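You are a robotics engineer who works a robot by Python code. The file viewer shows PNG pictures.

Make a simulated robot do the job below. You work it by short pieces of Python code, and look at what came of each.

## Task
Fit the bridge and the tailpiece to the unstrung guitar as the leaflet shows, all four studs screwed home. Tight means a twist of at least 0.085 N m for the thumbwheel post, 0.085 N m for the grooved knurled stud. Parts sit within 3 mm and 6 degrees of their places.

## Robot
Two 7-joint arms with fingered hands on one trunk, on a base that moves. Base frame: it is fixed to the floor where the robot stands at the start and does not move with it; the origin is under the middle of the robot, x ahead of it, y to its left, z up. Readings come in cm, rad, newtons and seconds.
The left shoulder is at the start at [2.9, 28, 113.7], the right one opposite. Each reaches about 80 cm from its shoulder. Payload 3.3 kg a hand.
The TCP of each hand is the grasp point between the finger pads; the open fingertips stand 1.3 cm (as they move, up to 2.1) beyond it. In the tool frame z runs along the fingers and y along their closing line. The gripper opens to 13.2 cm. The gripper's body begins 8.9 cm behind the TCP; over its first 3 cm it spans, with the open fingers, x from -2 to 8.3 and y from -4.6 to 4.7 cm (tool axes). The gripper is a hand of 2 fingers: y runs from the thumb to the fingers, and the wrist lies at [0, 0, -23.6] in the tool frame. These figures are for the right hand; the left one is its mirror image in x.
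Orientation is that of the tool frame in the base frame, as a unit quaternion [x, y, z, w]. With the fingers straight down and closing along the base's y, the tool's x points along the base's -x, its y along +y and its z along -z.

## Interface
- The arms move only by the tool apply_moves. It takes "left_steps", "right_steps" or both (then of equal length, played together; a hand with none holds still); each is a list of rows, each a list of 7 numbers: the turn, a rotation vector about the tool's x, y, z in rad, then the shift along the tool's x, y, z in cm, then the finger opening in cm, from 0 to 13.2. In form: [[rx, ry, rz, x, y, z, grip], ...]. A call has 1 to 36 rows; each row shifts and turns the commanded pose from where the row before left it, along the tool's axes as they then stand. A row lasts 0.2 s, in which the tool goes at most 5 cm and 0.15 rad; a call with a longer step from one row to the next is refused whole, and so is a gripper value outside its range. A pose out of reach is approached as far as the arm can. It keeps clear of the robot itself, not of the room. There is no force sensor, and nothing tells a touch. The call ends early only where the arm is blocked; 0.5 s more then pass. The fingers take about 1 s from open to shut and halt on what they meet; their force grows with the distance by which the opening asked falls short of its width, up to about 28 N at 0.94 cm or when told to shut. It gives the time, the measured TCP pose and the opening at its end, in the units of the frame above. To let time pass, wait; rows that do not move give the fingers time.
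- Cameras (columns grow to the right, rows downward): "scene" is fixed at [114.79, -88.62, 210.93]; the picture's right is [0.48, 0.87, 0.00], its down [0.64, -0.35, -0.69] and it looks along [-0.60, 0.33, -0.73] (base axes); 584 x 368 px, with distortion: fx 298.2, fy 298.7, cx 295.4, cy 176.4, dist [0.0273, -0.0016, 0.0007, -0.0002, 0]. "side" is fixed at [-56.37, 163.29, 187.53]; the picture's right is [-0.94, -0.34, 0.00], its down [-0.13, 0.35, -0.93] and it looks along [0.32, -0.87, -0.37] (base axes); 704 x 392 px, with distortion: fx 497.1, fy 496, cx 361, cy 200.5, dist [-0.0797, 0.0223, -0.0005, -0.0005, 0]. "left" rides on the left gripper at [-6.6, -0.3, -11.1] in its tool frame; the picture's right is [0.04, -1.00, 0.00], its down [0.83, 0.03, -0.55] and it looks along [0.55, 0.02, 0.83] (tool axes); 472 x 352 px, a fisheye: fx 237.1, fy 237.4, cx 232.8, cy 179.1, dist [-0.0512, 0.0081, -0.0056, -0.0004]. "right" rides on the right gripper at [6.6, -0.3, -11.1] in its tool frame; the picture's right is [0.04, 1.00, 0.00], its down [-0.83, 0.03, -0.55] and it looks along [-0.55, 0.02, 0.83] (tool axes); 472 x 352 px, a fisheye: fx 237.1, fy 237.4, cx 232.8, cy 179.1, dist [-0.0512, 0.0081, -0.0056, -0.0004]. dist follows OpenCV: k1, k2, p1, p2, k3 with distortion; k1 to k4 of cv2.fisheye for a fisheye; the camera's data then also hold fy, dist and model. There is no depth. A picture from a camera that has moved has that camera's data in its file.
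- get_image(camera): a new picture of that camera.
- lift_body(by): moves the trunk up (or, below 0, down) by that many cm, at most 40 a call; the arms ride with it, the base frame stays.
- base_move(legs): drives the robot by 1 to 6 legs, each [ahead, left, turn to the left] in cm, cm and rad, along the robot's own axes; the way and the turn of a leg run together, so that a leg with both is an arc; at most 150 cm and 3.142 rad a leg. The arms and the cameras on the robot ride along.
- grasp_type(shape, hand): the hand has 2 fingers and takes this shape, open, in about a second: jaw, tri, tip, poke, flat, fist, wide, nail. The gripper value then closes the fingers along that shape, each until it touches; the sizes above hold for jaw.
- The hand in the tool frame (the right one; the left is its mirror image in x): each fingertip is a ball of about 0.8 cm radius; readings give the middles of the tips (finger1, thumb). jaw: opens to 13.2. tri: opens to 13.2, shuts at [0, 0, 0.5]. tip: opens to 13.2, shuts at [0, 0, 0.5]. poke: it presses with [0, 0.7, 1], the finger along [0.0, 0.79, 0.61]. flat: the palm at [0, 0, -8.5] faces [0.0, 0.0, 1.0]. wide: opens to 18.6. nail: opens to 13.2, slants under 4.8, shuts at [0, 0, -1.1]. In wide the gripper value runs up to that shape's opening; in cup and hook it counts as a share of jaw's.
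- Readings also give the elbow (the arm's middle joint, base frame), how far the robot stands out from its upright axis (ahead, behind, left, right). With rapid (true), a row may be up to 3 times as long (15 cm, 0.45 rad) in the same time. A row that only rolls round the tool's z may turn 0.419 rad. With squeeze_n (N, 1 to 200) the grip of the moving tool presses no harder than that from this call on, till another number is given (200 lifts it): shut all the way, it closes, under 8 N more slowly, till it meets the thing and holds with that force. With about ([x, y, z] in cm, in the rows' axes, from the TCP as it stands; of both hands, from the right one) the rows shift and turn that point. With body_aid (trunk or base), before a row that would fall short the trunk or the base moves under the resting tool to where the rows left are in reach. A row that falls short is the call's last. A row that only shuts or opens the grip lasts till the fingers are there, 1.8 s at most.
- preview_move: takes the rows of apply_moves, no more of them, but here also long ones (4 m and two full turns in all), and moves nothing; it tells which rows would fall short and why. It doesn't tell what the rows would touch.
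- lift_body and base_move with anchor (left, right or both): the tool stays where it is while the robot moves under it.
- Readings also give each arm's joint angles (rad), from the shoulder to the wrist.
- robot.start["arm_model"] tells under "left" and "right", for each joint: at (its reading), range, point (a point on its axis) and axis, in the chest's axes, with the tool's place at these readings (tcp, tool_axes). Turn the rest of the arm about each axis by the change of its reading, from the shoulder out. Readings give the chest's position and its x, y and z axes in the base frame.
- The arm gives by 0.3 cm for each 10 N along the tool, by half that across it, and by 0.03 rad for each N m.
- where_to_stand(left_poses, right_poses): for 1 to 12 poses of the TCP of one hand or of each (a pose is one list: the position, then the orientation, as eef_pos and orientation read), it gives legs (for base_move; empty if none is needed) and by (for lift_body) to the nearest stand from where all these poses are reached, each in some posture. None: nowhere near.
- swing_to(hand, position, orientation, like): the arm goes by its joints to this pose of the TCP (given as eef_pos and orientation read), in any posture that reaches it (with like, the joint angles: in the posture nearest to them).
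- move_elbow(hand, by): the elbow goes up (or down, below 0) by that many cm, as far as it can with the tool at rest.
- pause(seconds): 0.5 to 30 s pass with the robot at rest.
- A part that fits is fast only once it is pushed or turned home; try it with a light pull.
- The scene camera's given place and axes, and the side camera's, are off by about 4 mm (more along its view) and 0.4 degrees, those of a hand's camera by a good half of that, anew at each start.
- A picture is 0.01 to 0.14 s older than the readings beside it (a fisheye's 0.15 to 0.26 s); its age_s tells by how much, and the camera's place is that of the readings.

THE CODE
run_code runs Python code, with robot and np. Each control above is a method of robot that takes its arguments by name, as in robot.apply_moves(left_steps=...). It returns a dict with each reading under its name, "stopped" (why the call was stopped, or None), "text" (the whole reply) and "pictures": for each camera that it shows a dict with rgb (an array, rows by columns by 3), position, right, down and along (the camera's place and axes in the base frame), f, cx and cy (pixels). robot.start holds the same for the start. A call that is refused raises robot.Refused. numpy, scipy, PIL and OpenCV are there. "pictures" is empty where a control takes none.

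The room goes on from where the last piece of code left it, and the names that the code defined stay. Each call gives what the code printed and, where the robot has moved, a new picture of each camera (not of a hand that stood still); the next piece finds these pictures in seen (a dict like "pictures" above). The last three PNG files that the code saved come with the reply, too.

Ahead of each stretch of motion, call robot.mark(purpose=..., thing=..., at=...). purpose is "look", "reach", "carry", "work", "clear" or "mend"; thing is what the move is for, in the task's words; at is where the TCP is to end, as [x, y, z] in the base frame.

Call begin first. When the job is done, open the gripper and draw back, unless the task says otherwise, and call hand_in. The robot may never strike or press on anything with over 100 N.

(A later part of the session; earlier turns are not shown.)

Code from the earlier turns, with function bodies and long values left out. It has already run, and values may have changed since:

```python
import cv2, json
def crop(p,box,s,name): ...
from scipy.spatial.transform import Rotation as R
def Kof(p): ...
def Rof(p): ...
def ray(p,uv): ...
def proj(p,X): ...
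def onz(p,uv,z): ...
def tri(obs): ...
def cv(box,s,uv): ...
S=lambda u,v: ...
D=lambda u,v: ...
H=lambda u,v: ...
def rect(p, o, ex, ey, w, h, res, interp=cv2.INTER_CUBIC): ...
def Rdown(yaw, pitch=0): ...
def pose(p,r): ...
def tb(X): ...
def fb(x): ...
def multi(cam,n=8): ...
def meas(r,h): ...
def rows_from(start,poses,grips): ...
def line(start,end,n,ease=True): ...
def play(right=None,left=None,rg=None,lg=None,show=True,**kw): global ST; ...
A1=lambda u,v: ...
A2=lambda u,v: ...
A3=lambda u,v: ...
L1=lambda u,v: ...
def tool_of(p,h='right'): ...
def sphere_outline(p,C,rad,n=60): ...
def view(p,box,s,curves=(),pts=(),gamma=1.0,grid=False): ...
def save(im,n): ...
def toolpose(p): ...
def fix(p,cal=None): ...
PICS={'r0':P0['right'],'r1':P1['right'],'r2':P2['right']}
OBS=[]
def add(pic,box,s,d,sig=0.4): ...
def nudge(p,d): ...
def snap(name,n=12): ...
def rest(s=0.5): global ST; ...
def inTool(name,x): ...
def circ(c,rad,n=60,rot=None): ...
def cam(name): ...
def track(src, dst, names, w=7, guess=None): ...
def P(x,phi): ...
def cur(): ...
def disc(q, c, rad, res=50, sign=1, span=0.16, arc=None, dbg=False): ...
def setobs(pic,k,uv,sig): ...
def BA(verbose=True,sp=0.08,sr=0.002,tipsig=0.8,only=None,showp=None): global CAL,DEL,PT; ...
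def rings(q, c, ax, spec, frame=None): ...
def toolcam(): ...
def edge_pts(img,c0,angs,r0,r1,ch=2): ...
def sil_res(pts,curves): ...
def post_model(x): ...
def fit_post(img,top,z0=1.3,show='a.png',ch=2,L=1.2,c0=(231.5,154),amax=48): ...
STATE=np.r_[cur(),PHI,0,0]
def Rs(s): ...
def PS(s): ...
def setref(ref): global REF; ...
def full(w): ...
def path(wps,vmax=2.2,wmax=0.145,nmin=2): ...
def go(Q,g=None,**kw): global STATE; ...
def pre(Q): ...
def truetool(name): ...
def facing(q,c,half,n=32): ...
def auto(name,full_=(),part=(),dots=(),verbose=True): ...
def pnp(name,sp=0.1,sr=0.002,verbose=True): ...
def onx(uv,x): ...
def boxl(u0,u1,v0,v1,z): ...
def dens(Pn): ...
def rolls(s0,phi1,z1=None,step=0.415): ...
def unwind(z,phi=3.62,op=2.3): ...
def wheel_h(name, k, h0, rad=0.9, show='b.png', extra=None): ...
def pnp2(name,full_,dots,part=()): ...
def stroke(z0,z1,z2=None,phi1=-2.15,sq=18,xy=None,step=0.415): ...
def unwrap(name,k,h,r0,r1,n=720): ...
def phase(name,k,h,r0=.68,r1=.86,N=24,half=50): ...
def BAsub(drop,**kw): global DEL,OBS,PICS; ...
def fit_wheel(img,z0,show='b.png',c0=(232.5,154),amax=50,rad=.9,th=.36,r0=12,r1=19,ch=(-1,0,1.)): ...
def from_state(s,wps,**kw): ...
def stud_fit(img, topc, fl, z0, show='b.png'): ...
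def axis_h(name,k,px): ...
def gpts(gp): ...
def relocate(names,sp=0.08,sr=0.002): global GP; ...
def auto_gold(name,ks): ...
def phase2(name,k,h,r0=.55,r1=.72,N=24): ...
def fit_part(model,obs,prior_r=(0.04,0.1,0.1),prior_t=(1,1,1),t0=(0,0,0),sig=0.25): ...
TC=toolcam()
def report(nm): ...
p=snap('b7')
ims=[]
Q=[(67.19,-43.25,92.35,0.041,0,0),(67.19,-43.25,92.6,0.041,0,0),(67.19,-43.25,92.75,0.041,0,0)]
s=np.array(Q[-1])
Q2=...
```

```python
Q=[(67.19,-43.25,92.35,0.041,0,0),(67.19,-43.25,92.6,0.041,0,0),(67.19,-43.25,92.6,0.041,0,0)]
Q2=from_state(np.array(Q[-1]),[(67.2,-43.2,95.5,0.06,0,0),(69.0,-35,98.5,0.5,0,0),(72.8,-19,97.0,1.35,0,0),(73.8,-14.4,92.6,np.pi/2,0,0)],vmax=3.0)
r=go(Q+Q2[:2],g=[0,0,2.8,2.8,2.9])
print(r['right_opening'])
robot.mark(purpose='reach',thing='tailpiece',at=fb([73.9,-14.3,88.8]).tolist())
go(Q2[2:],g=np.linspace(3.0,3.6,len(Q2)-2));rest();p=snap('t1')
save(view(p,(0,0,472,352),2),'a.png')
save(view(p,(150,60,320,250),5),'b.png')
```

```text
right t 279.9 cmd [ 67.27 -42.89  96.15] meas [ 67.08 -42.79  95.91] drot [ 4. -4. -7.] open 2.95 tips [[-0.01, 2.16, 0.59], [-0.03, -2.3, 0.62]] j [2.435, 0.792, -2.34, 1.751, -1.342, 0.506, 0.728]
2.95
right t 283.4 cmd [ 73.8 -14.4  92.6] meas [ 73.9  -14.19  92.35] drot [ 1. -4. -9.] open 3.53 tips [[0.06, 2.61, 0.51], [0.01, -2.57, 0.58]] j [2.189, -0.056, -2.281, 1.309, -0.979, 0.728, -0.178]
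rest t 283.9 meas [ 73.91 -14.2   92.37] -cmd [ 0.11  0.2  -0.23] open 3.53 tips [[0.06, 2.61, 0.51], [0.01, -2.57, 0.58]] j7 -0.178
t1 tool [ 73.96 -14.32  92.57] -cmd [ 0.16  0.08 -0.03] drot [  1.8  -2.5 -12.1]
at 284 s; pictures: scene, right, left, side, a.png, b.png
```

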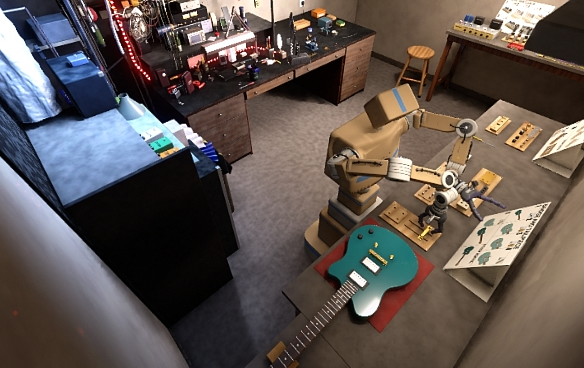

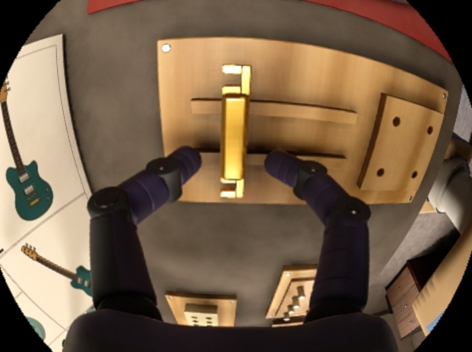

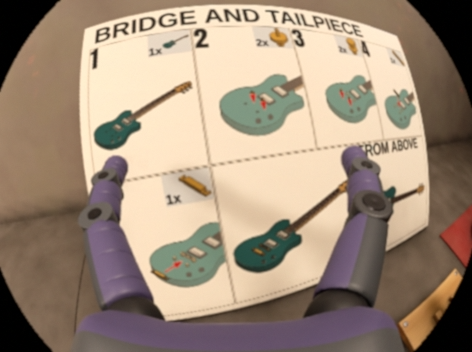

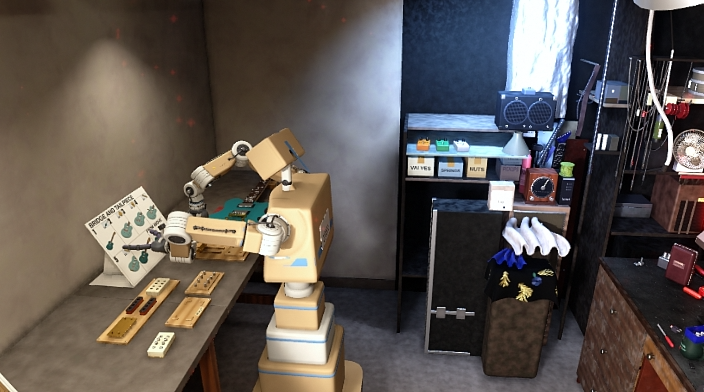

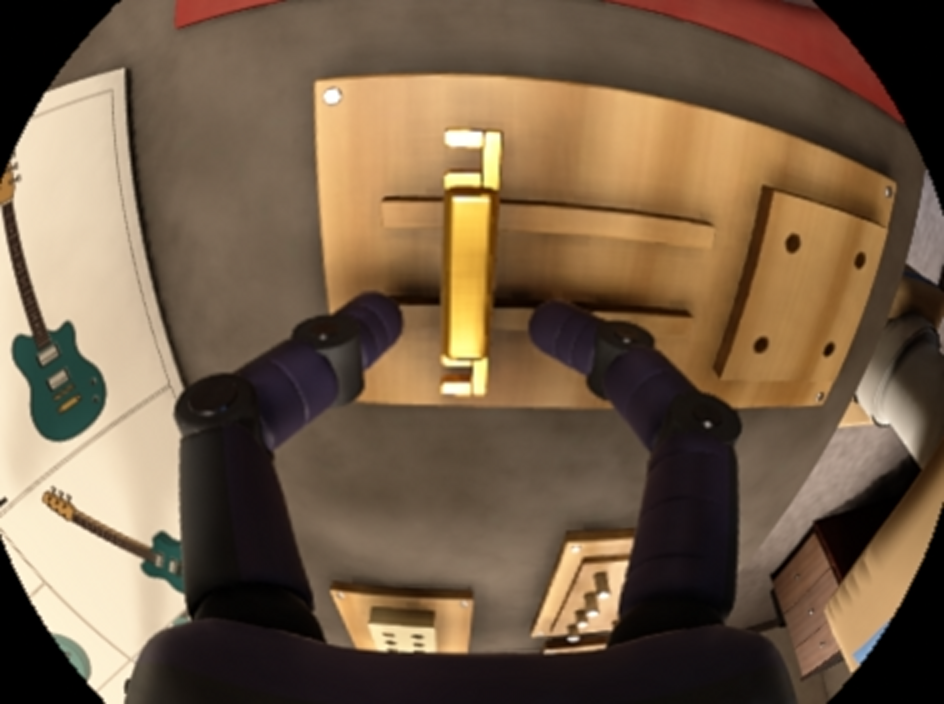

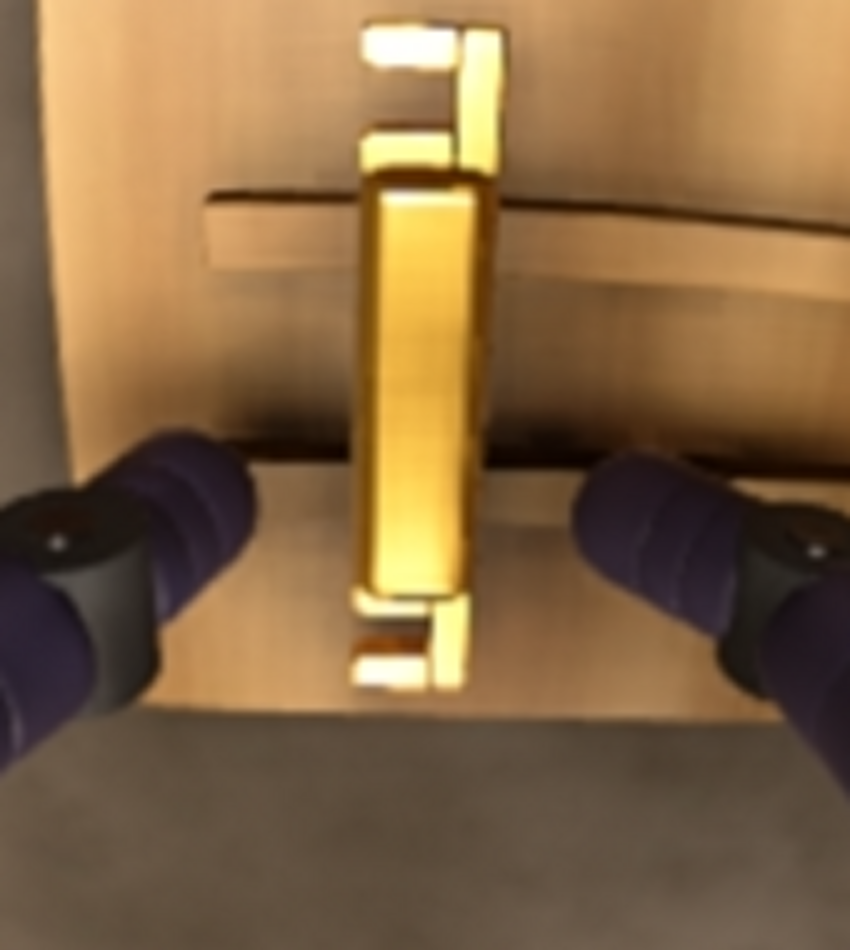

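```python
q=fix(PICS['t1'])
for k,rad,sg in (('hole_fr',0.36,1),('hole_fl',0.36,1),('hole_nl',0.36,1),('scr_fr',0.33,-1)):
    px,c,r2,e=disc(q,PT[k],rad,sign=sg,span=0.14)
    print(k,c-PT[k],round(r2,3),round(e,3))
    if e<0.04: setobs('t1',k,px,0.25)
pnp('t1')
q=cam('t1')
ex=fb([0,-1,0])-fb([0,0,0]);ey=fb([-1,0,0])-fb([0,0,0])
def grid(im,res,w,h):
    im=im.copy()
    for i in range(int(w)+1): cv2.line(im,(i*res,0),(i*res,8),(255,0,0),1)
    for j in range(int(h)+1): cv2.line(im,(0,j*res),(8,j*res),(255,0,0),1)
    return im
ims=[grid(rect(cam(nm),fb([76,-8.3,88.3]),ex,ey,12,4,100),100,12,4) for nm in ('t1','b1','b2')]
save(np.vstack(ims),'a.png')
```

```text
hole_fr [-0.1   0.09  0.  ] 0.441 0.009
hole_fl [-0.05  0.11  0.  ] 0.431 0.014
hole_nl [-0.22  0.15  0.  ] 0.413 0.01
scr_fr [0.1  0.07 0.  ] 0.278 0.012
t1 12 pts cost 1093802.9 ref true [67.39 -8.99 86.98] true-cmd [-6.41  5.41 -5.62] drot [ 257.9 -324.2  126. ]
at 284 s; pictures: a.png
```

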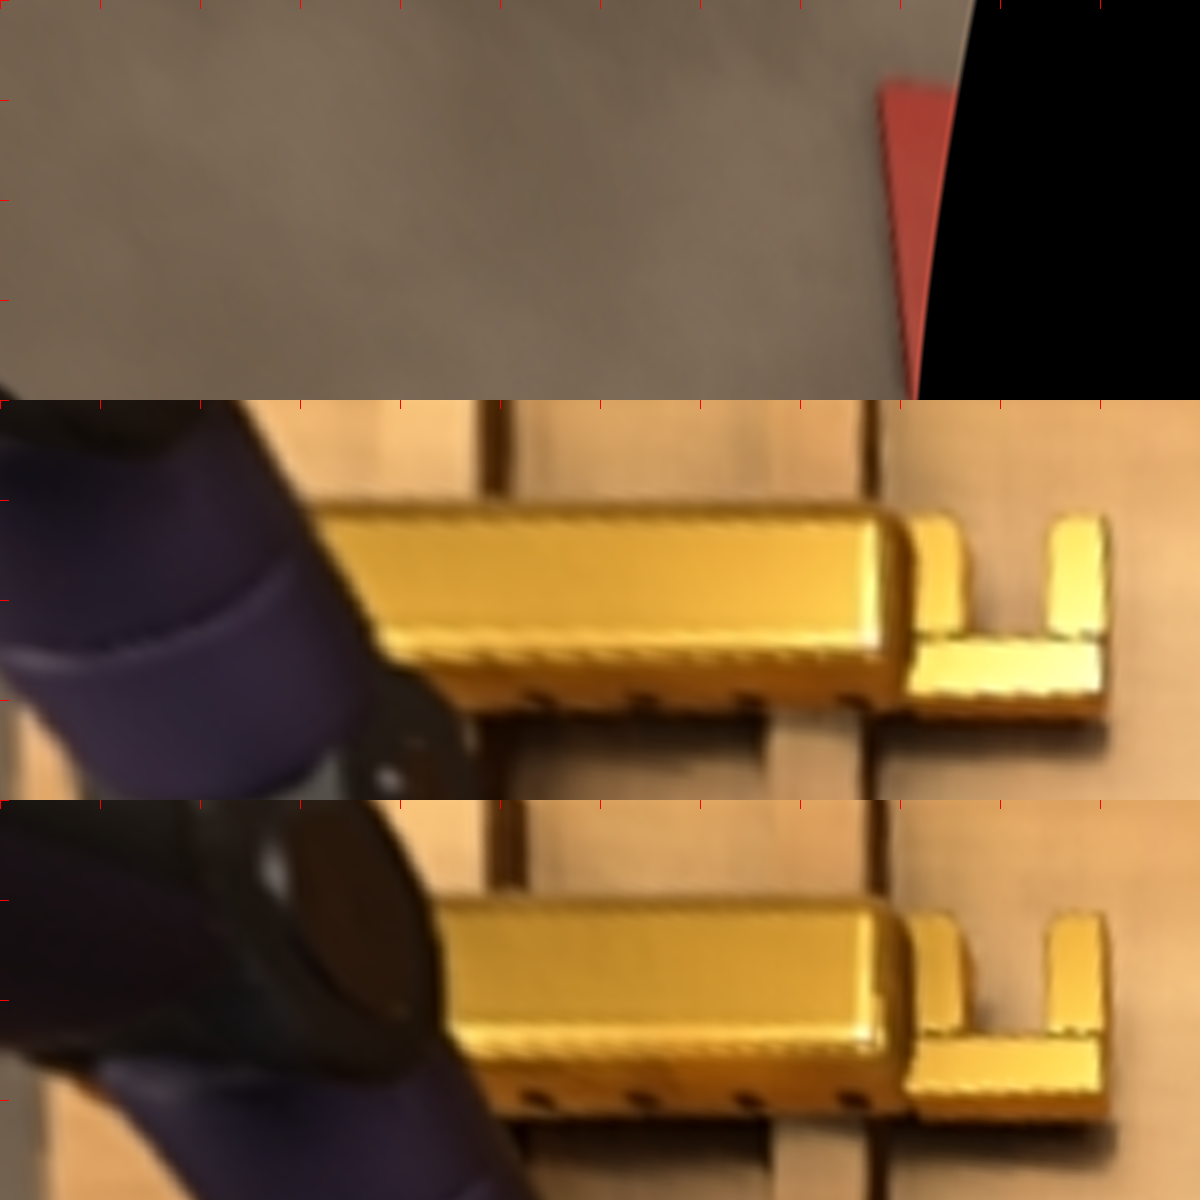

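```python
PICS['tp1']=PICS['t1'];DEL.pop('t1',None)
OBS[:]=[o for o in OBS if o[0]!='t1']
print(sorted(set(o[0] for o in OBS)))
q=fix(PICS['tp1'])
for k,rad,sg in (('hole_fr',0.43,1),('hole_fl',0.43,1),('hole_nl',0.43,1),('scr_fr',0.3,-1)):
    px,c,r2,e=disc(q,PT[k],rad,sign=sg,span=0.14)
    print(k,c-PT[k],round(r2,3),round(e,3))
    if e<0.04: setobs('tp1',k,px,0.25 if k!='hole_nl' else 0.5)
pnp('tp1')
ims=[grid(rect(cam(nm),fb([76,-8.3,88.3]),ex,ey,12,4,100),100,12,4) for nm in ('tp1','b1','b2')]
save(np.vstack(ims),'a.png')
```

```text
['b1', 'b3', 'b4', 'b6', 'b7', 'c1', 'g1', 'h1', 'h2', 'h3', 'h4', 'h5', 'h6', 'h7', 'i1', 'i2', 'i3', 'i4', 'i5', 'i6', 'k1', 'k2', 'k3', 'p1', 'r0', 'r1', 'r2', 'r3', 'r5', 's1', 's2', 's3', 'u1', 'u2', 'u3', 'u4', 'u5', 'v1', 'v2', 'v3', 'v4', 'w1', 'w2', 'w3', 'w4', 'w5', 'w6', 'x1', 'x2', 'x3', 'x4', 'x5', 'x6']
hole_fr [-0.1   0.09  0.  ] 0.441 0.01
hole_fl [-0.05  0.11  0.  ] 0.431 0.014
hole_nl [-0.22  0.15  0.  ] 0.412 0.01
scr_fr [0.1  0.07 0.  ] 0.278 0.012
tp1 4 pts cost 2.9 ref true [ 73.9  -14.38  92.43] true-cmd [ 0.1   0.02 -0.17] drot [  2.2  -2.9 -13.2]
at 284 s; pictures: a.png
```

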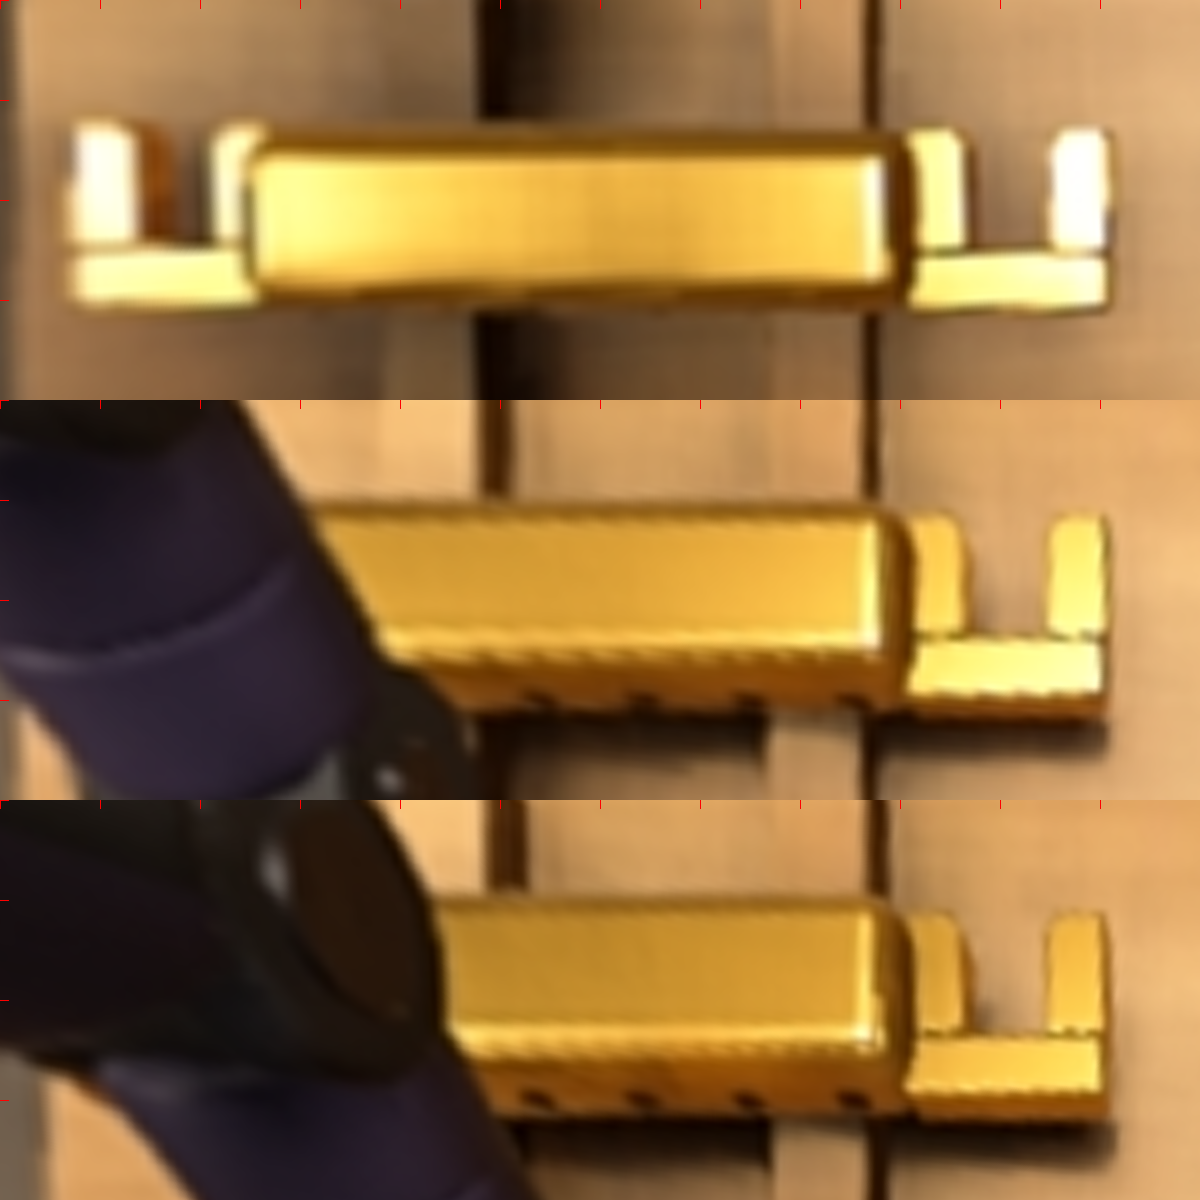

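```python
print('b2' in DEL, DEL.get('b2'), DEL.get('b1'))
for nm in ('tp1','b1','b2','r2','r5'): print(nm, tb(cam(nm)['position']))
ims=[grid(rect(cam(nm),fb([75.3,-8.3,88.55]),ex,ey,12,3,100),100,12,3) for nm in ('tp1','b1','r2','r5')]
save(np.vstack(ims),'a.png')
# side face of the tailpiece (closed side) from b1,b2
ez=np.array([0,0,-1.])
ims=[grid(rect(cam(nm),fb([72.95,-11.5,89.6]),ex,ez,8.5,2.4,140),140,8,2) for nm in ('b1','b2','r2','r5')]
save(np.vstack(ims),'b.png')
```

```text
False None [-0.01  0.03  0.06  0.    0.   -0.  ]
tp1 [ 74.03 -20.88 103.51]
b1 [ 67.88 -20.63 102.24]
b2 [ 67.67 -20.96  99.82]
r2 [ 54.46 -16.13 105.61]
r5 [ 54.05 -16.96 100.52]
at 284 s; pictures: a.png, b.png
```

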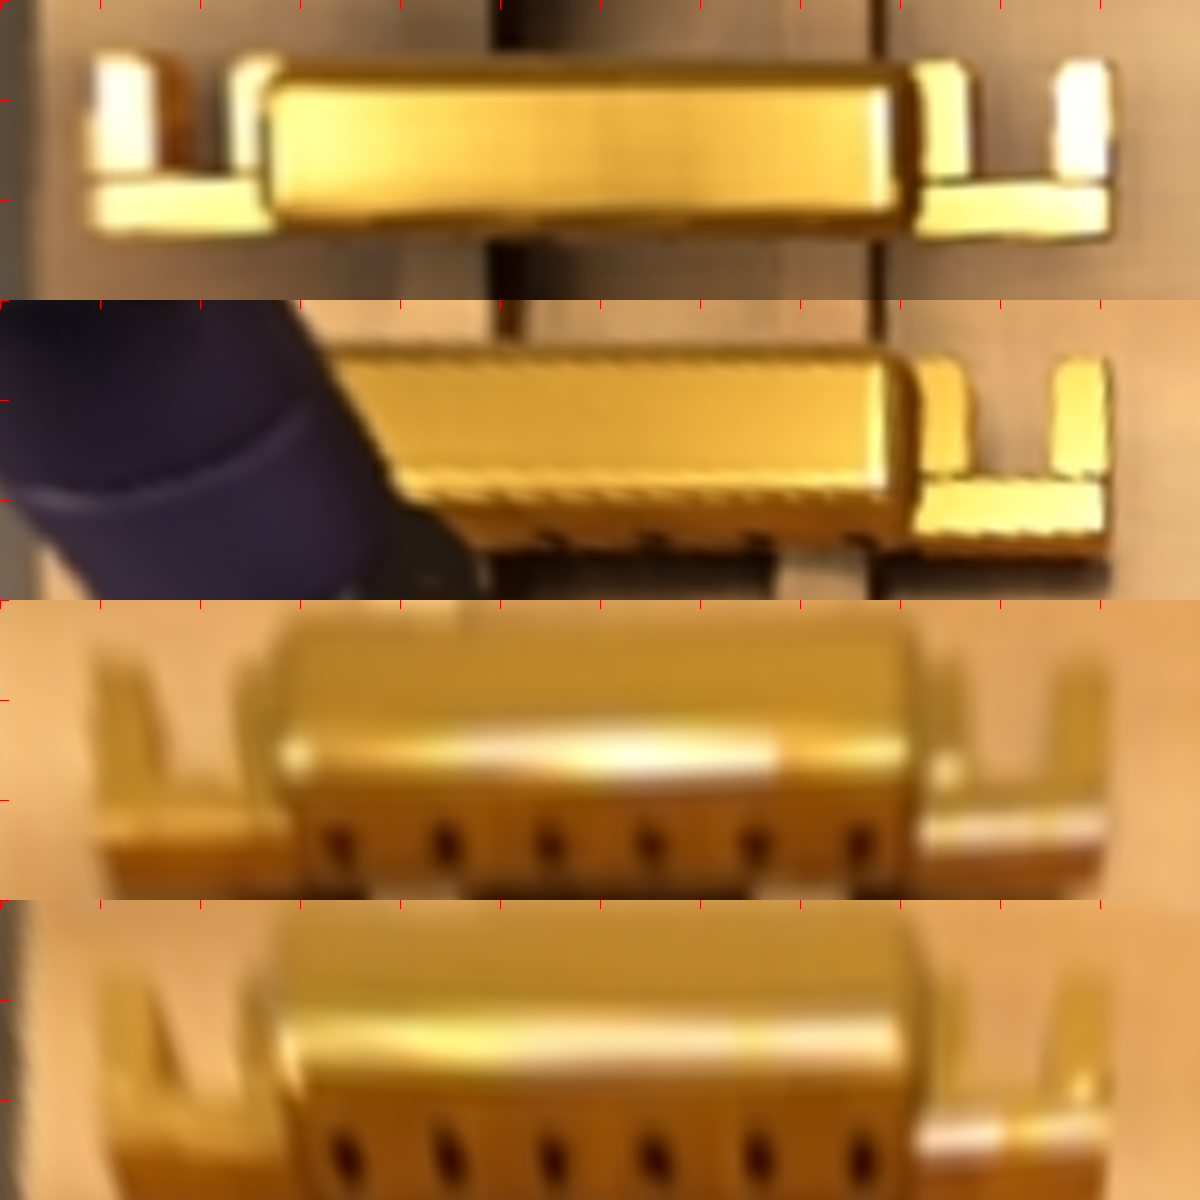

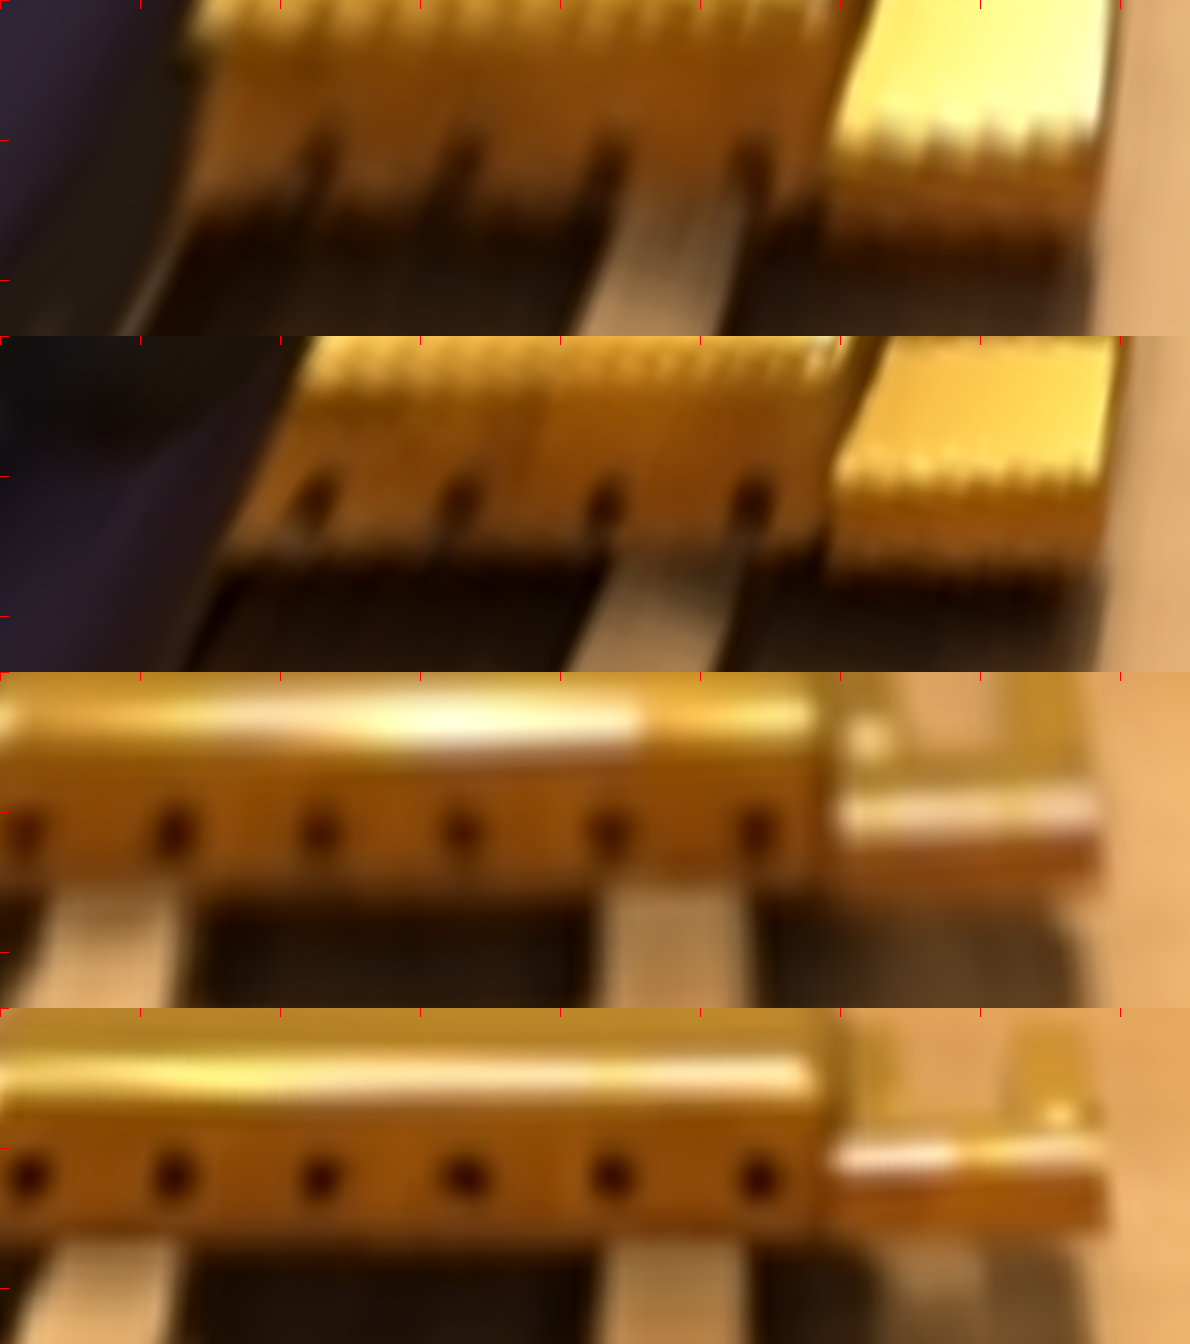

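```python
names=list(PICS.keys());print(names)
def sidev(nm,c,res=130,w=2.6,top=1.9,h=2.6):
    q=cam(nm);cp=tb(q['position']);d=c-cp;d2=np.r_[d[:2],0];d2/=np.linalg.norm(d2);dn=d/np.linalg.norm(d)
    rx=np.cross(d2,[0,0,1]);dy=np.cross(dn,rx)
    el=np.degrees(np.arctan2(-d[2],np.linalg.norm(d[:2])))
    return el,np.linalg.norm(d)
for nm in names:
    try:
        out=[]
        for k in ('sf','sn','stud_fl','stud_nr'):
            el,dist=sidev(nm,PT[k]);uv=proj(cam(nm),fb(PT[k]))
            ok=(20<uv[0]<450)and(10<uv[1]<330)
            out.append(f"{k}:{el:.0f}/{dist:.0f}"+('' if ok else 'x'))
        print(nm,nm in DEL,' '.join(out))
    except Exception as e: print(nm,'err',e)
```

```text
['r0', 'r1', 'r2', 'r3', 'r5', 'g1', 'c1', 'h1', 'i1', 'i2', 'i3', 't1', 'u1', 'u2', 'u3', 'u4', 'u5', 'k1', 'k2', 'k3', 'p1', 'p2', 'h2', 'h3', 'i4', 'v1', 'v2', 'v3', 'v4', 's1', 's2', 'h4', 'h5', 'i5', 'w1', 'w2', 'w3', 'w4', 'w5', 'w6', 's3', 's4', 'h6', 'h7', 'i6', 'x1', 'x2', 'x3', 'x4', 'x5', 'x6', 'b1', 'b2', 'b3', 'b4', 'b5', 'b6', 'b7', 'tp1']
r0 True sf:35/59 sn:40/53 stud_fl:44/52 stud_nr:49/48
r1 True sf:58/40 sn:63/38 stud_fl:73/37 stud_nr:81/36
r2 True sf:28/32 sn:31/28x stud_fl:65/18 stud_nr:86/16
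r3 True sf:23/30 sn:26/26x stud_fl:57/15 stud_nr:84/13
r5 True sf:19/29 sn:22/25x stud_fl:54/14 stud_nr:83/11
g1 True sf:20/29 sn:23/26x stud_fl:54/14 stud_nr:82/12
c1 True sf:72/17 sn:60/19 stud_fl:28/38 stud_nr:30/36
h1 True sf:69/16 sn:47/20 stud_fl:27/36x stud_nr:28/35x
i1 True sf:67/15 sn:44/19 stud_fl:25/35x stud_nr:26/34x
i2 True sf:67/14 sn:44/19 stud_fl:25/35x stud_nr:26/34x
i3 True sf:67/14 sn:44/19 stud_fl:25/35x stud_nr:26/34x
t1 False sf:35/22x sn:31/25x stud_fl:41/22 stud_nr:37/24
u1 True sf:64/14 sn:42/19 stud_fl:23/36x stud_nr:24/35x
u2 True sf:63/14 sn:41/19 stud_fl:23/36x stud_nr:24/35x
u3 True sf:63/14 sn:41/19 stud_fl:23/36x stud_nr:24/35x
u4 True sf:63/14 sn:41/19 stud_fl:23/36x stud_nr:24/35x
u5 True sf:63/14 sn:41/19 stud_fl:23/36x stud_nr:24/35x
k1 True sf:63/14 sn:41/19 stud_fl:23/36x stud_nr:24/35x
k2 True sf:59/15 sn:39/20 stud_fl:22/37x stud_nr:23/36x
k3 True sf:54/15 sn:38/20 stud_fl:21/40 stud_nr:22/38
p1 True sf:22/31x sn:23/30x stud_fl:84/13 stud_nr:59/16
p2 False sf:19/30x sn:20/29x stud_fl:83/12 stud_nr:55/14
h2 True sf:83/16 sn:67/17 stud_fl:31/34x stud_nr:33/32x
h3 True sf:82/14 sn:66/16 stud_fl:29/33x stud_nr:31/31x
i4 True sf:82/14 sn:65/15 stud_fl:27/32x stud_nr:30/30x
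v1 True sf:82/13 sn:63/14 stud_fl:26/32x stud_nr:28/30x
v2 True sf:82/13 sn:62/14 stud_fl:26/32x stud_nr:28/30x
v3 True sf:60/14 sn:79/13 stud_fl:29/29x stud_nr:33/26x
v4 True sf:69/13 sn:72/13 stud_fl:28/30x stud_nr:31/27x
s1 True sf:23/29x sn:26/26x stud_fl:63/15 stud_nr:87/13
s2 True sf:20/28x sn:22/25x stud_fl:60/13 stud_nr:86/11
h4 True sf:66/17 sn:46/21 stud_fl:29/34x stud_nr:30/34x
h5 True sf:64/16 sn:44/20 stud_fl:28/33x stud_nr:29/33x
i5 True sf:63/15 sn:42/20 stud_fl:27/32x stud_nr:27/32x
w1 True sf:62/15 sn:41/20 stud_fl:27/32x stud_nr:27/32x
w2 True sf:61/15 sn:41/20 stud_fl:26/32x stud_nr:27/32x
w3 True sf:67/14 sn:68/13 stud_fl:30/28x stud_nr:33/26x
w4 True sf:63/14 sn:70/13 stud_fl:31/28x stud_nr:34/25x
w5 True sf:63/14 sn:70/13 stud_fl:31/28x stud_nr:34/25x
w6 True sf:63/14 sn:60/14 stud_fl:32/27x stud_nr:35/25x
s3 True sf:25/26x sn:31/22x stud_fl:44/18 stud_nr:64/14
s4 False sf:22/26x sn:27/21x stud_fl:40/17 stud_nr:60/13
h6 True sf:72/15 sn:66/16 stud_fl:33/29x stud_nr:36/27x
h7 True sf:67/15 sn:65/15 stud_fl:33/28x stud_nr:36/26x
i6 True sf:65/14 sn:63/14 stud_fl:32/27x stud_nr:35/26x
x1 True sf:65/14 sn:63/14 stud_fl:32/27x stud_nr:35/25x
x2 True sf:65/14 sn:63/14 stud_fl:32/27x stud_nr:35/25x
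x3 True sf:65/14 sn:63/14 stud_fl:31/27x stud_nr:34/25x
x4 True sf:41/19 sn:63/14 stud_fl:30/28x stud_nr:37/24x
x5 True sf:43/18 sn:63/14 stud_fl:32/26x stud_nr:39/22x
x6 True sf:47/17 sn:63/14 stud_fl:34/25x stud_nr:40/22x
b1 True sf:32/21x sn:31/22x stud_fl:48/17 stud_nr:45/18
b2 False sf:26/20x sn:26/20x stud_fl:42/16 stud_nr:39/17
b3 True sf:54/19 sn:77/16 stud_fl:29/34x stud_nr:34/30x
b4 True sf:50/18 sn:69/15 stud_fl:26/35x stud_nr:30/31x
b5 False sf:48/18 sn:68/14 stud_fl:25/35x stud_nr:28/31x
b6 True sf:47/17 sn:67/14 stud_fl:24/35x stud_nr:27/31x
b7 True sf:47/17 sn:67/13 stud_fl:24/35x stud_nr:27/31x
tp1 True sf:35/22x sn:31/24x stud_fl:41/22 stud_nr:37/24
at 284 s; pictures: none, as the robot has not moved
```

```python
def studview(nm,c,rings_=((0.74,0),(0.74,0.2),(0.75,0.95),(0.75,1.38)),res=110,half=1.4,gamma=0.8,draw=True):
    q=cam(nm);cp=tb(q['position']);c=np.array(c,float);m=c+[0,0,0.7];d=m-cp;dn=d/np.linalg.norm(d)
    rx=np.cross(dn,[0,0,1]);rx/=np.linalg.norm(rx);dy=np.cross(dn,rx)
    o=m-half*rx-half*dy
    vb=lambda a:fb(a)-fb([0,0,0])
    im=rect(q,fb(o),vb(rx),vb(dy),2*half,2*half,res)
    im=((im/255.)**gamma*255).astype(np.uint8).copy()
    im2=im.copy()
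    th=np.linspace(0,2*np.pi,60)
    for i,(r_,z) in enumerate(rings_):
        X=c+np.c_[r_*np.cos(th),r_*np.sin(th),0*th+z]
        D=X-cp;X2=cp+D*(np.linalg.norm(d)/(D@dn))[:,None]
        uv=np.c_[(X2-o)@rx,(X2-o)@dy]*res-.5
        if i<len(rings_)-1:
            near=((X-c)[:,:2]@dn[:2])<0.05
            for a in range(59):
                if near[a] and near[a+1]: cv2.line(im2,tuple(np.round(uv[a]).astype(int).tolist()),tuple(np.round(uv[a+1]).astype(int).tolist()),[(255,0,0),(0,255,255),(255,0,255),(0,0,255)][i%4],1)
        else: cv2.polylines(im2,[np.round(uv*8).astype(np.int32)],False,(0,0,255),1,cv2.LINE_AA,3)
    cv2.putText(im,nm,(5,20),0,0.6,(255,255,255),1)
    return np.vstack([im,im2])
sfl=np.array([60.43,-11.75,87.97])
A=np.hstack([studview('r5',sfl),studview('g1',sfl),studview('s2',sfl),studview('s3',sfl)])
Bv=np.hstack([studview('b7',PT['sf']),studview('b6',PT['sf']),studview('x6',PT['sf']),studview('b1',PT['sf'])])
save(np.vstack([A,Bv]),'a.png')
```

```text
at 284 s; pictures: a.png
```

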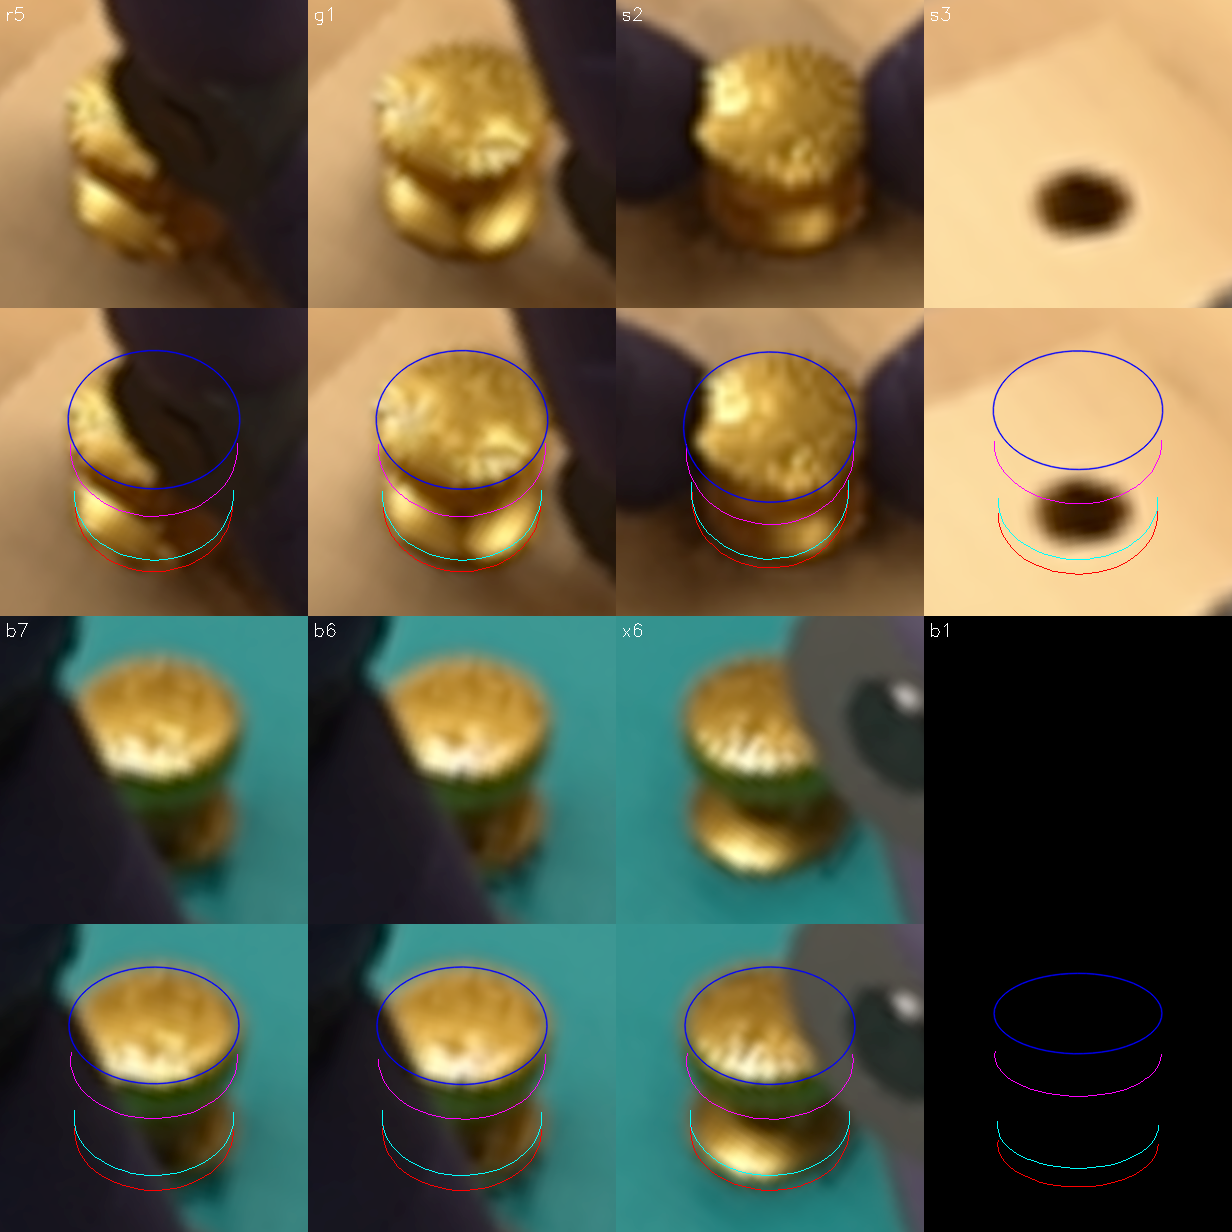

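```python
Q=list(path([(73.66,-14.4,90.6,np.pi/2+0.006,0,0),(73.66,-14.4,89.2,np.pi/2+0.006,0,0)],vmax=1.2))
print(np.round(Q,2))
go(Q+[Q[-1]],g=list(np.linspace(3.5,3.2,len(Q)))+[0],squeeze_n=14);rest();p=snap('tp2')
save(view(p,(150,60,320,260),5),'a.png')
```

```text
[[ 73.74 -14.4   92.01   1.57   0.     0.  ]
 [ 73.68 -14.4   91.29   1.58   0.     0.  ]
 [ 73.66 -14.4   90.51   1.58   0.     0.  ]
 [ 73.66 -14.4   89.79   1.58   0.     0.  ]
 [ 73.66 -14.4   89.2    1.58   0.     0.  ]]
right t 286.8 cmd [ 73.66 -14.4   89.2 ] meas [ 73.7  -14.29  89.02] drot [ 0.  0. -5.] open 1.47 tips [[0.06, 1.55, 0.48], [0.03, -1.28, 0.41]] j [2.093, -0.04, -2.25, 1.316, -0.997, 0.623, -0.192]
rest t 287.3 meas [ 73.71 -14.29  89.03] -cmd [ 0.05  0.11 -0.17] open 1.46 tips [[0.06, 1.55, 0.48], [0.03, -1.28, 0.41]] j7 -0.192
tp2 tool [ 73.74 -14.3   89.03] -cmd [ 0.08  0.1  -0.17] drot [ 0.5 -1.4 -8.4]
at 287 s; pictures: scene, right, side, a.png
```

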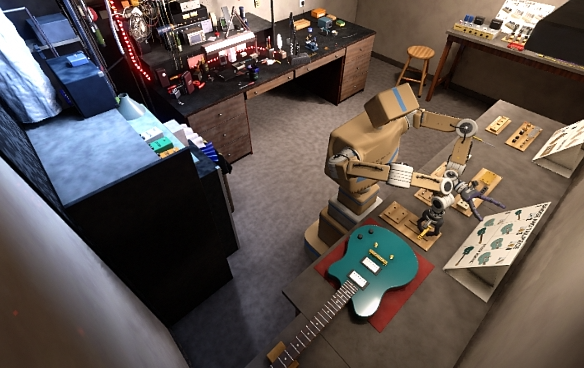

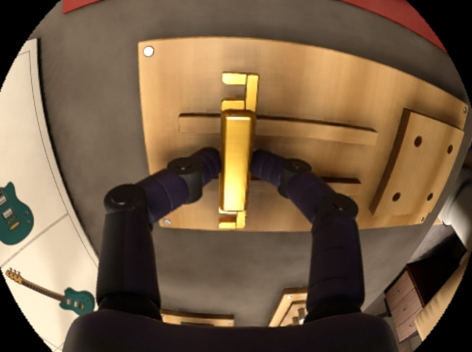

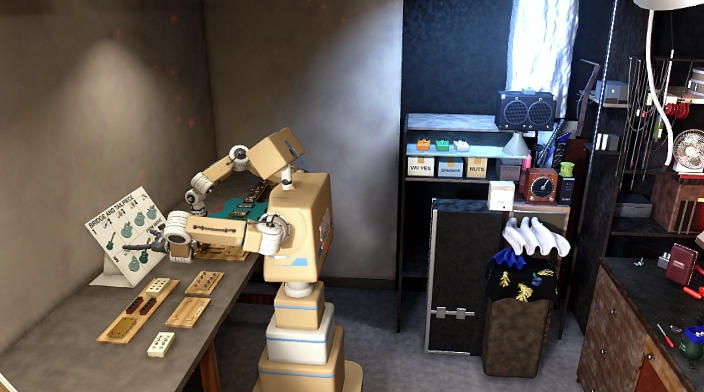

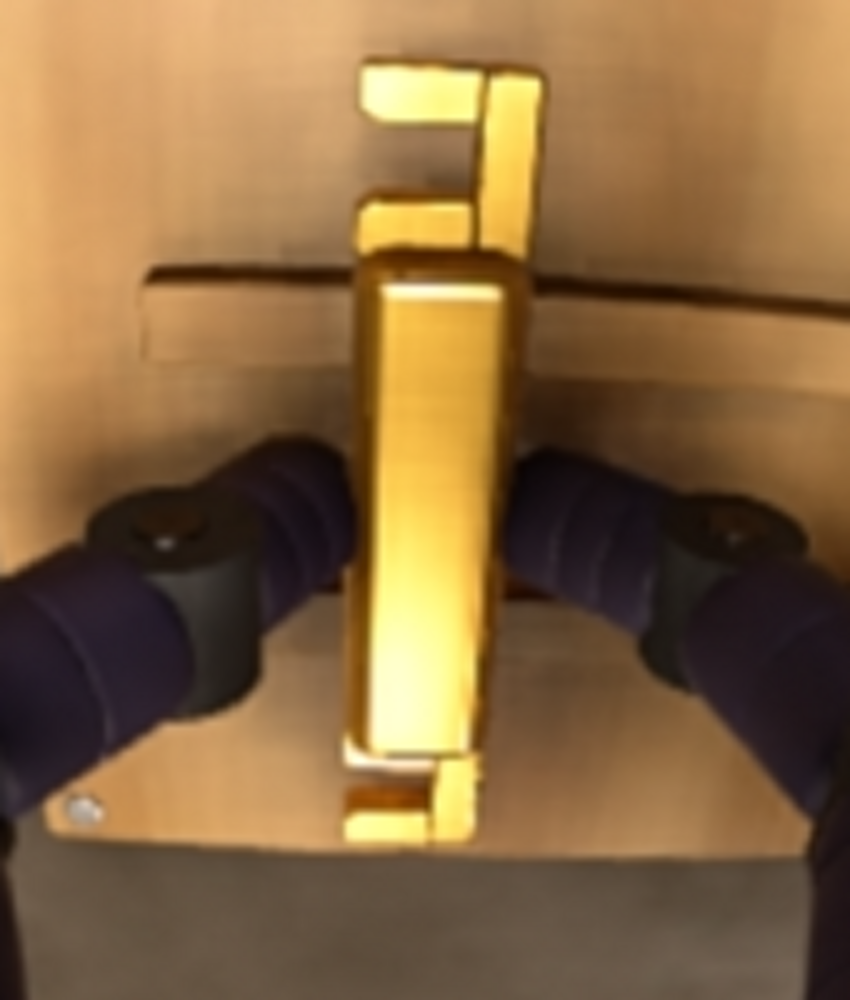

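```python
q=fix(PICS['tp2'])
for k,rad,sg in (('hole_fr',0.43,1),('hole_fl',0.43,1),('scr_fr',0.3,-1),('scr_fl',0.3,-1)):
    px,c,r2,e=disc(q,PT[k],rad,sign=sg,span=0.14)
    print(k,c-PT[k],round(r2,3),round(e,3))
    if e<0.04: setobs('tp2',k,px,0.3)
pnp('tp2')
def tcam(nm):
    q=dict(TC);q['rgb']=PICS[nm]['rgb'];return q
def earlines():
    L=[]
    for s in (1,-1):
        L.append(np.array([[s*3.15,-0.9,0],[s*3.675,-0.9,0],[s*3.675,0.3,0],[s*4.525,0.3,0],[s*4.525,-0.9,0],[s*5.1,-0.9,0],[s*5.1,0.9,0],[s*3.15,0.9,0]]))
    return L
def partview(nm,t,r_,res=100,draw=True):
    q=tcam(nm)
    o=t+r_.apply([6,-1.6,0]);im=rect(q,o,r_.apply([-1,0,0]),r_.apply([0,1,0]),12,3.2,res).copy()
    if draw:
        for L in earlines():
            uv=np.c_[(6-L[:,0])*res,(L[:,1]+1.6)*res]-.5
            cv2.polylines(im,[np.round(uv*8).astype(np.int32)],False,(0,0,255),1,cv2.LINE_AA,3)
    return im
tT=inTool('tp2',[73.82,-14.32,88.55]);print(tT)
rT=R.identity()
save(np.vstack([partview('tp2',tT,rT,draw=False),partview('tp2',tT,rT)]),'a.png')
```

```text
hole_fr [-0.04  0.14  0.  ] 0.442 0.009
hole_fl [-0.03  0.11  0.  ] 0.434 0.015
scr_fr [-0.01  0.16  0.  ] 0.275 0.004
scr_fl [0.19 0.01 0.  ] 0.358 0.08
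tp2 3 pts cost 1.9 ref true [ 73.77 -14.44  89.02] true-cmd [ 0.11 -0.04 -0.18] drot [ 0.7 -1.2 -9.9]
[-0.12 -0.05  0.47]
at 287 s; pictures: a.png
```

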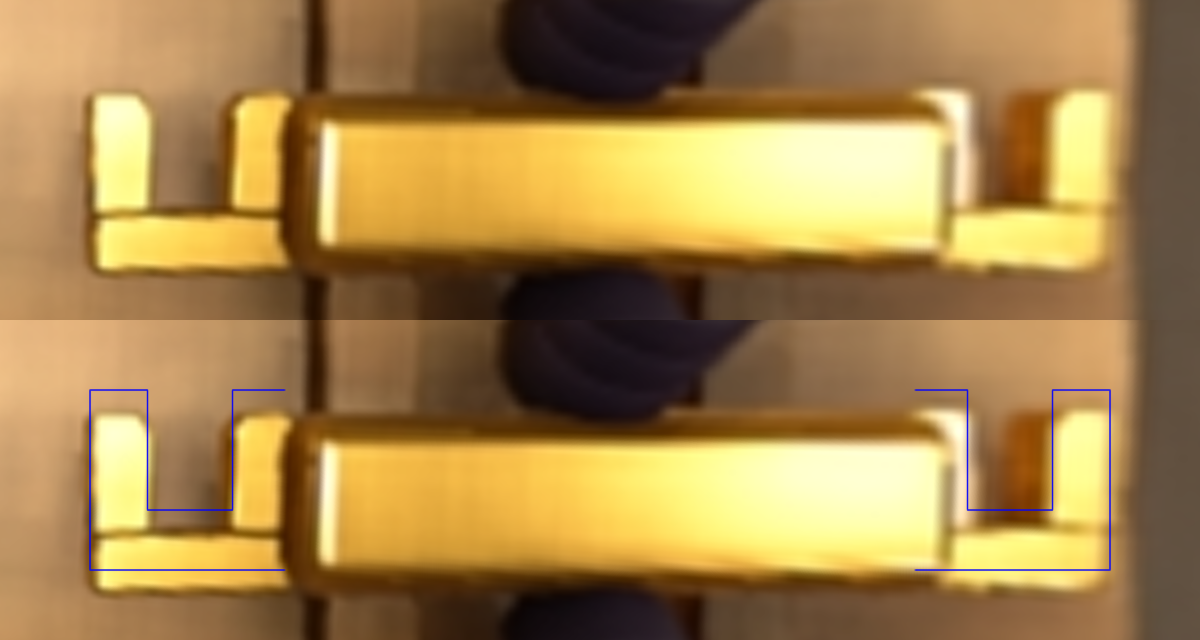

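```python
tT=np.array([-0.12,0.165,0.47]);rT=R.from_rotvec([0,0,0.0035])
setref(tT);print(STATE)
robot.mark(purpose='carry',thing='tailpiece',at=fb([66.9,-36.7,92.3]).tolist())
s=STATE.copy()
L=[s+[0,0,dz,0,0,0] for dz in (0.4,1.2)]
Q=from_state(L[-1],[(s[0]-0.1,s[1]-0.3,92.6,s[3]-0.03,0,0),(72.2,-19,96.0,1.25,0,0),(68.3,-31.5,96.6,0.35,0,0),(67.15,-36.4,94.8,0.05,0,0),(67.1,-36.76,92.75,0.0405,0,0)],vmax=2.6)
print(np.round(Q,2));pre(L+Q)
go(L+Q,g=0);rest();p=snap('tp3')
save(view(p,(100,40,380,260),4),'a.png')
save(np.vstack([partview('tp2',tT,rT),partview('tp3',tT,rT),partview('tp3',tT,rT,draw=False)]),'b.png')
```

```text
[ 73.49 -14.28  88.73   1.58   0.     0.  ]
[[ 73.47 -14.37  91.34   1.57   0.     0.  ]
 [ 73.34 -14.78  93.11   1.53   0.     0.  ]
 [ 72.95 -16.23  94.69   1.43   0.     0.  ]
 [ 72.43 -18.19  95.8    1.31   0.     0.  ]
 [ 71.86 -20.14  96.11   1.17   0.     0.  ]
 [ 71.27 -22.03  96.28   1.03   0.     0.  ]
 [ 70.66 -23.88  96.4    0.9    0.     0.  ]
 [ 70.05 -25.73  96.49   0.76   0.     0.  ]
 [ 69.44 -27.6   96.55   0.62   0.     0.  ]
 [ 68.85 -29.53  96.59   0.48   0.     0.  ]
 [ 68.29 -31.54  96.6    0.35   0.     0.  ]
 [ 67.78 -33.61  96.27   0.21   0.     0.  ]
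 [ 67.31 -35.62  95.49   0.09   0.     0.  ]
 [ 67.12 -36.6   94.19   0.04   0.     0.  ]
 [ 67.1  -36.76  92.75   0.04   0.     0.  ]]
17 every row is in reach
right fingertips at the last pose, as now bent (base frame): [[73.3, -18.3, 92.5], [74.1, -21.1, 92.6]]
right t 291.7 cmd [ 66.99 -36.93  93.22] meas [ 67.01 -36.84  92.88] drot [-2.  2. -8.] open 1.46 tips [[0.06, 1.55, 0.48], [0.03, -1.28, 0.41]] j [2.288, 0.719, -2.19, 1.857, -1.299, 0.426, 1.009]
rest t 292.2 meas [ 67.01 -36.84  92.88] -cmd [ 0.03  0.09 -0.34] open 1.46 tips [[0.06, 1.55, 0.48], [0.03, -1.28, 0.41]] j7 1.009
tp3 tool [ 66.93 -36.75  92.91] -cmd [-0.05  0.18 -0.31] drot [-1.9  3.  -6.9]
at 292 s; pictures: scene, right, side, a.png, b.png
```

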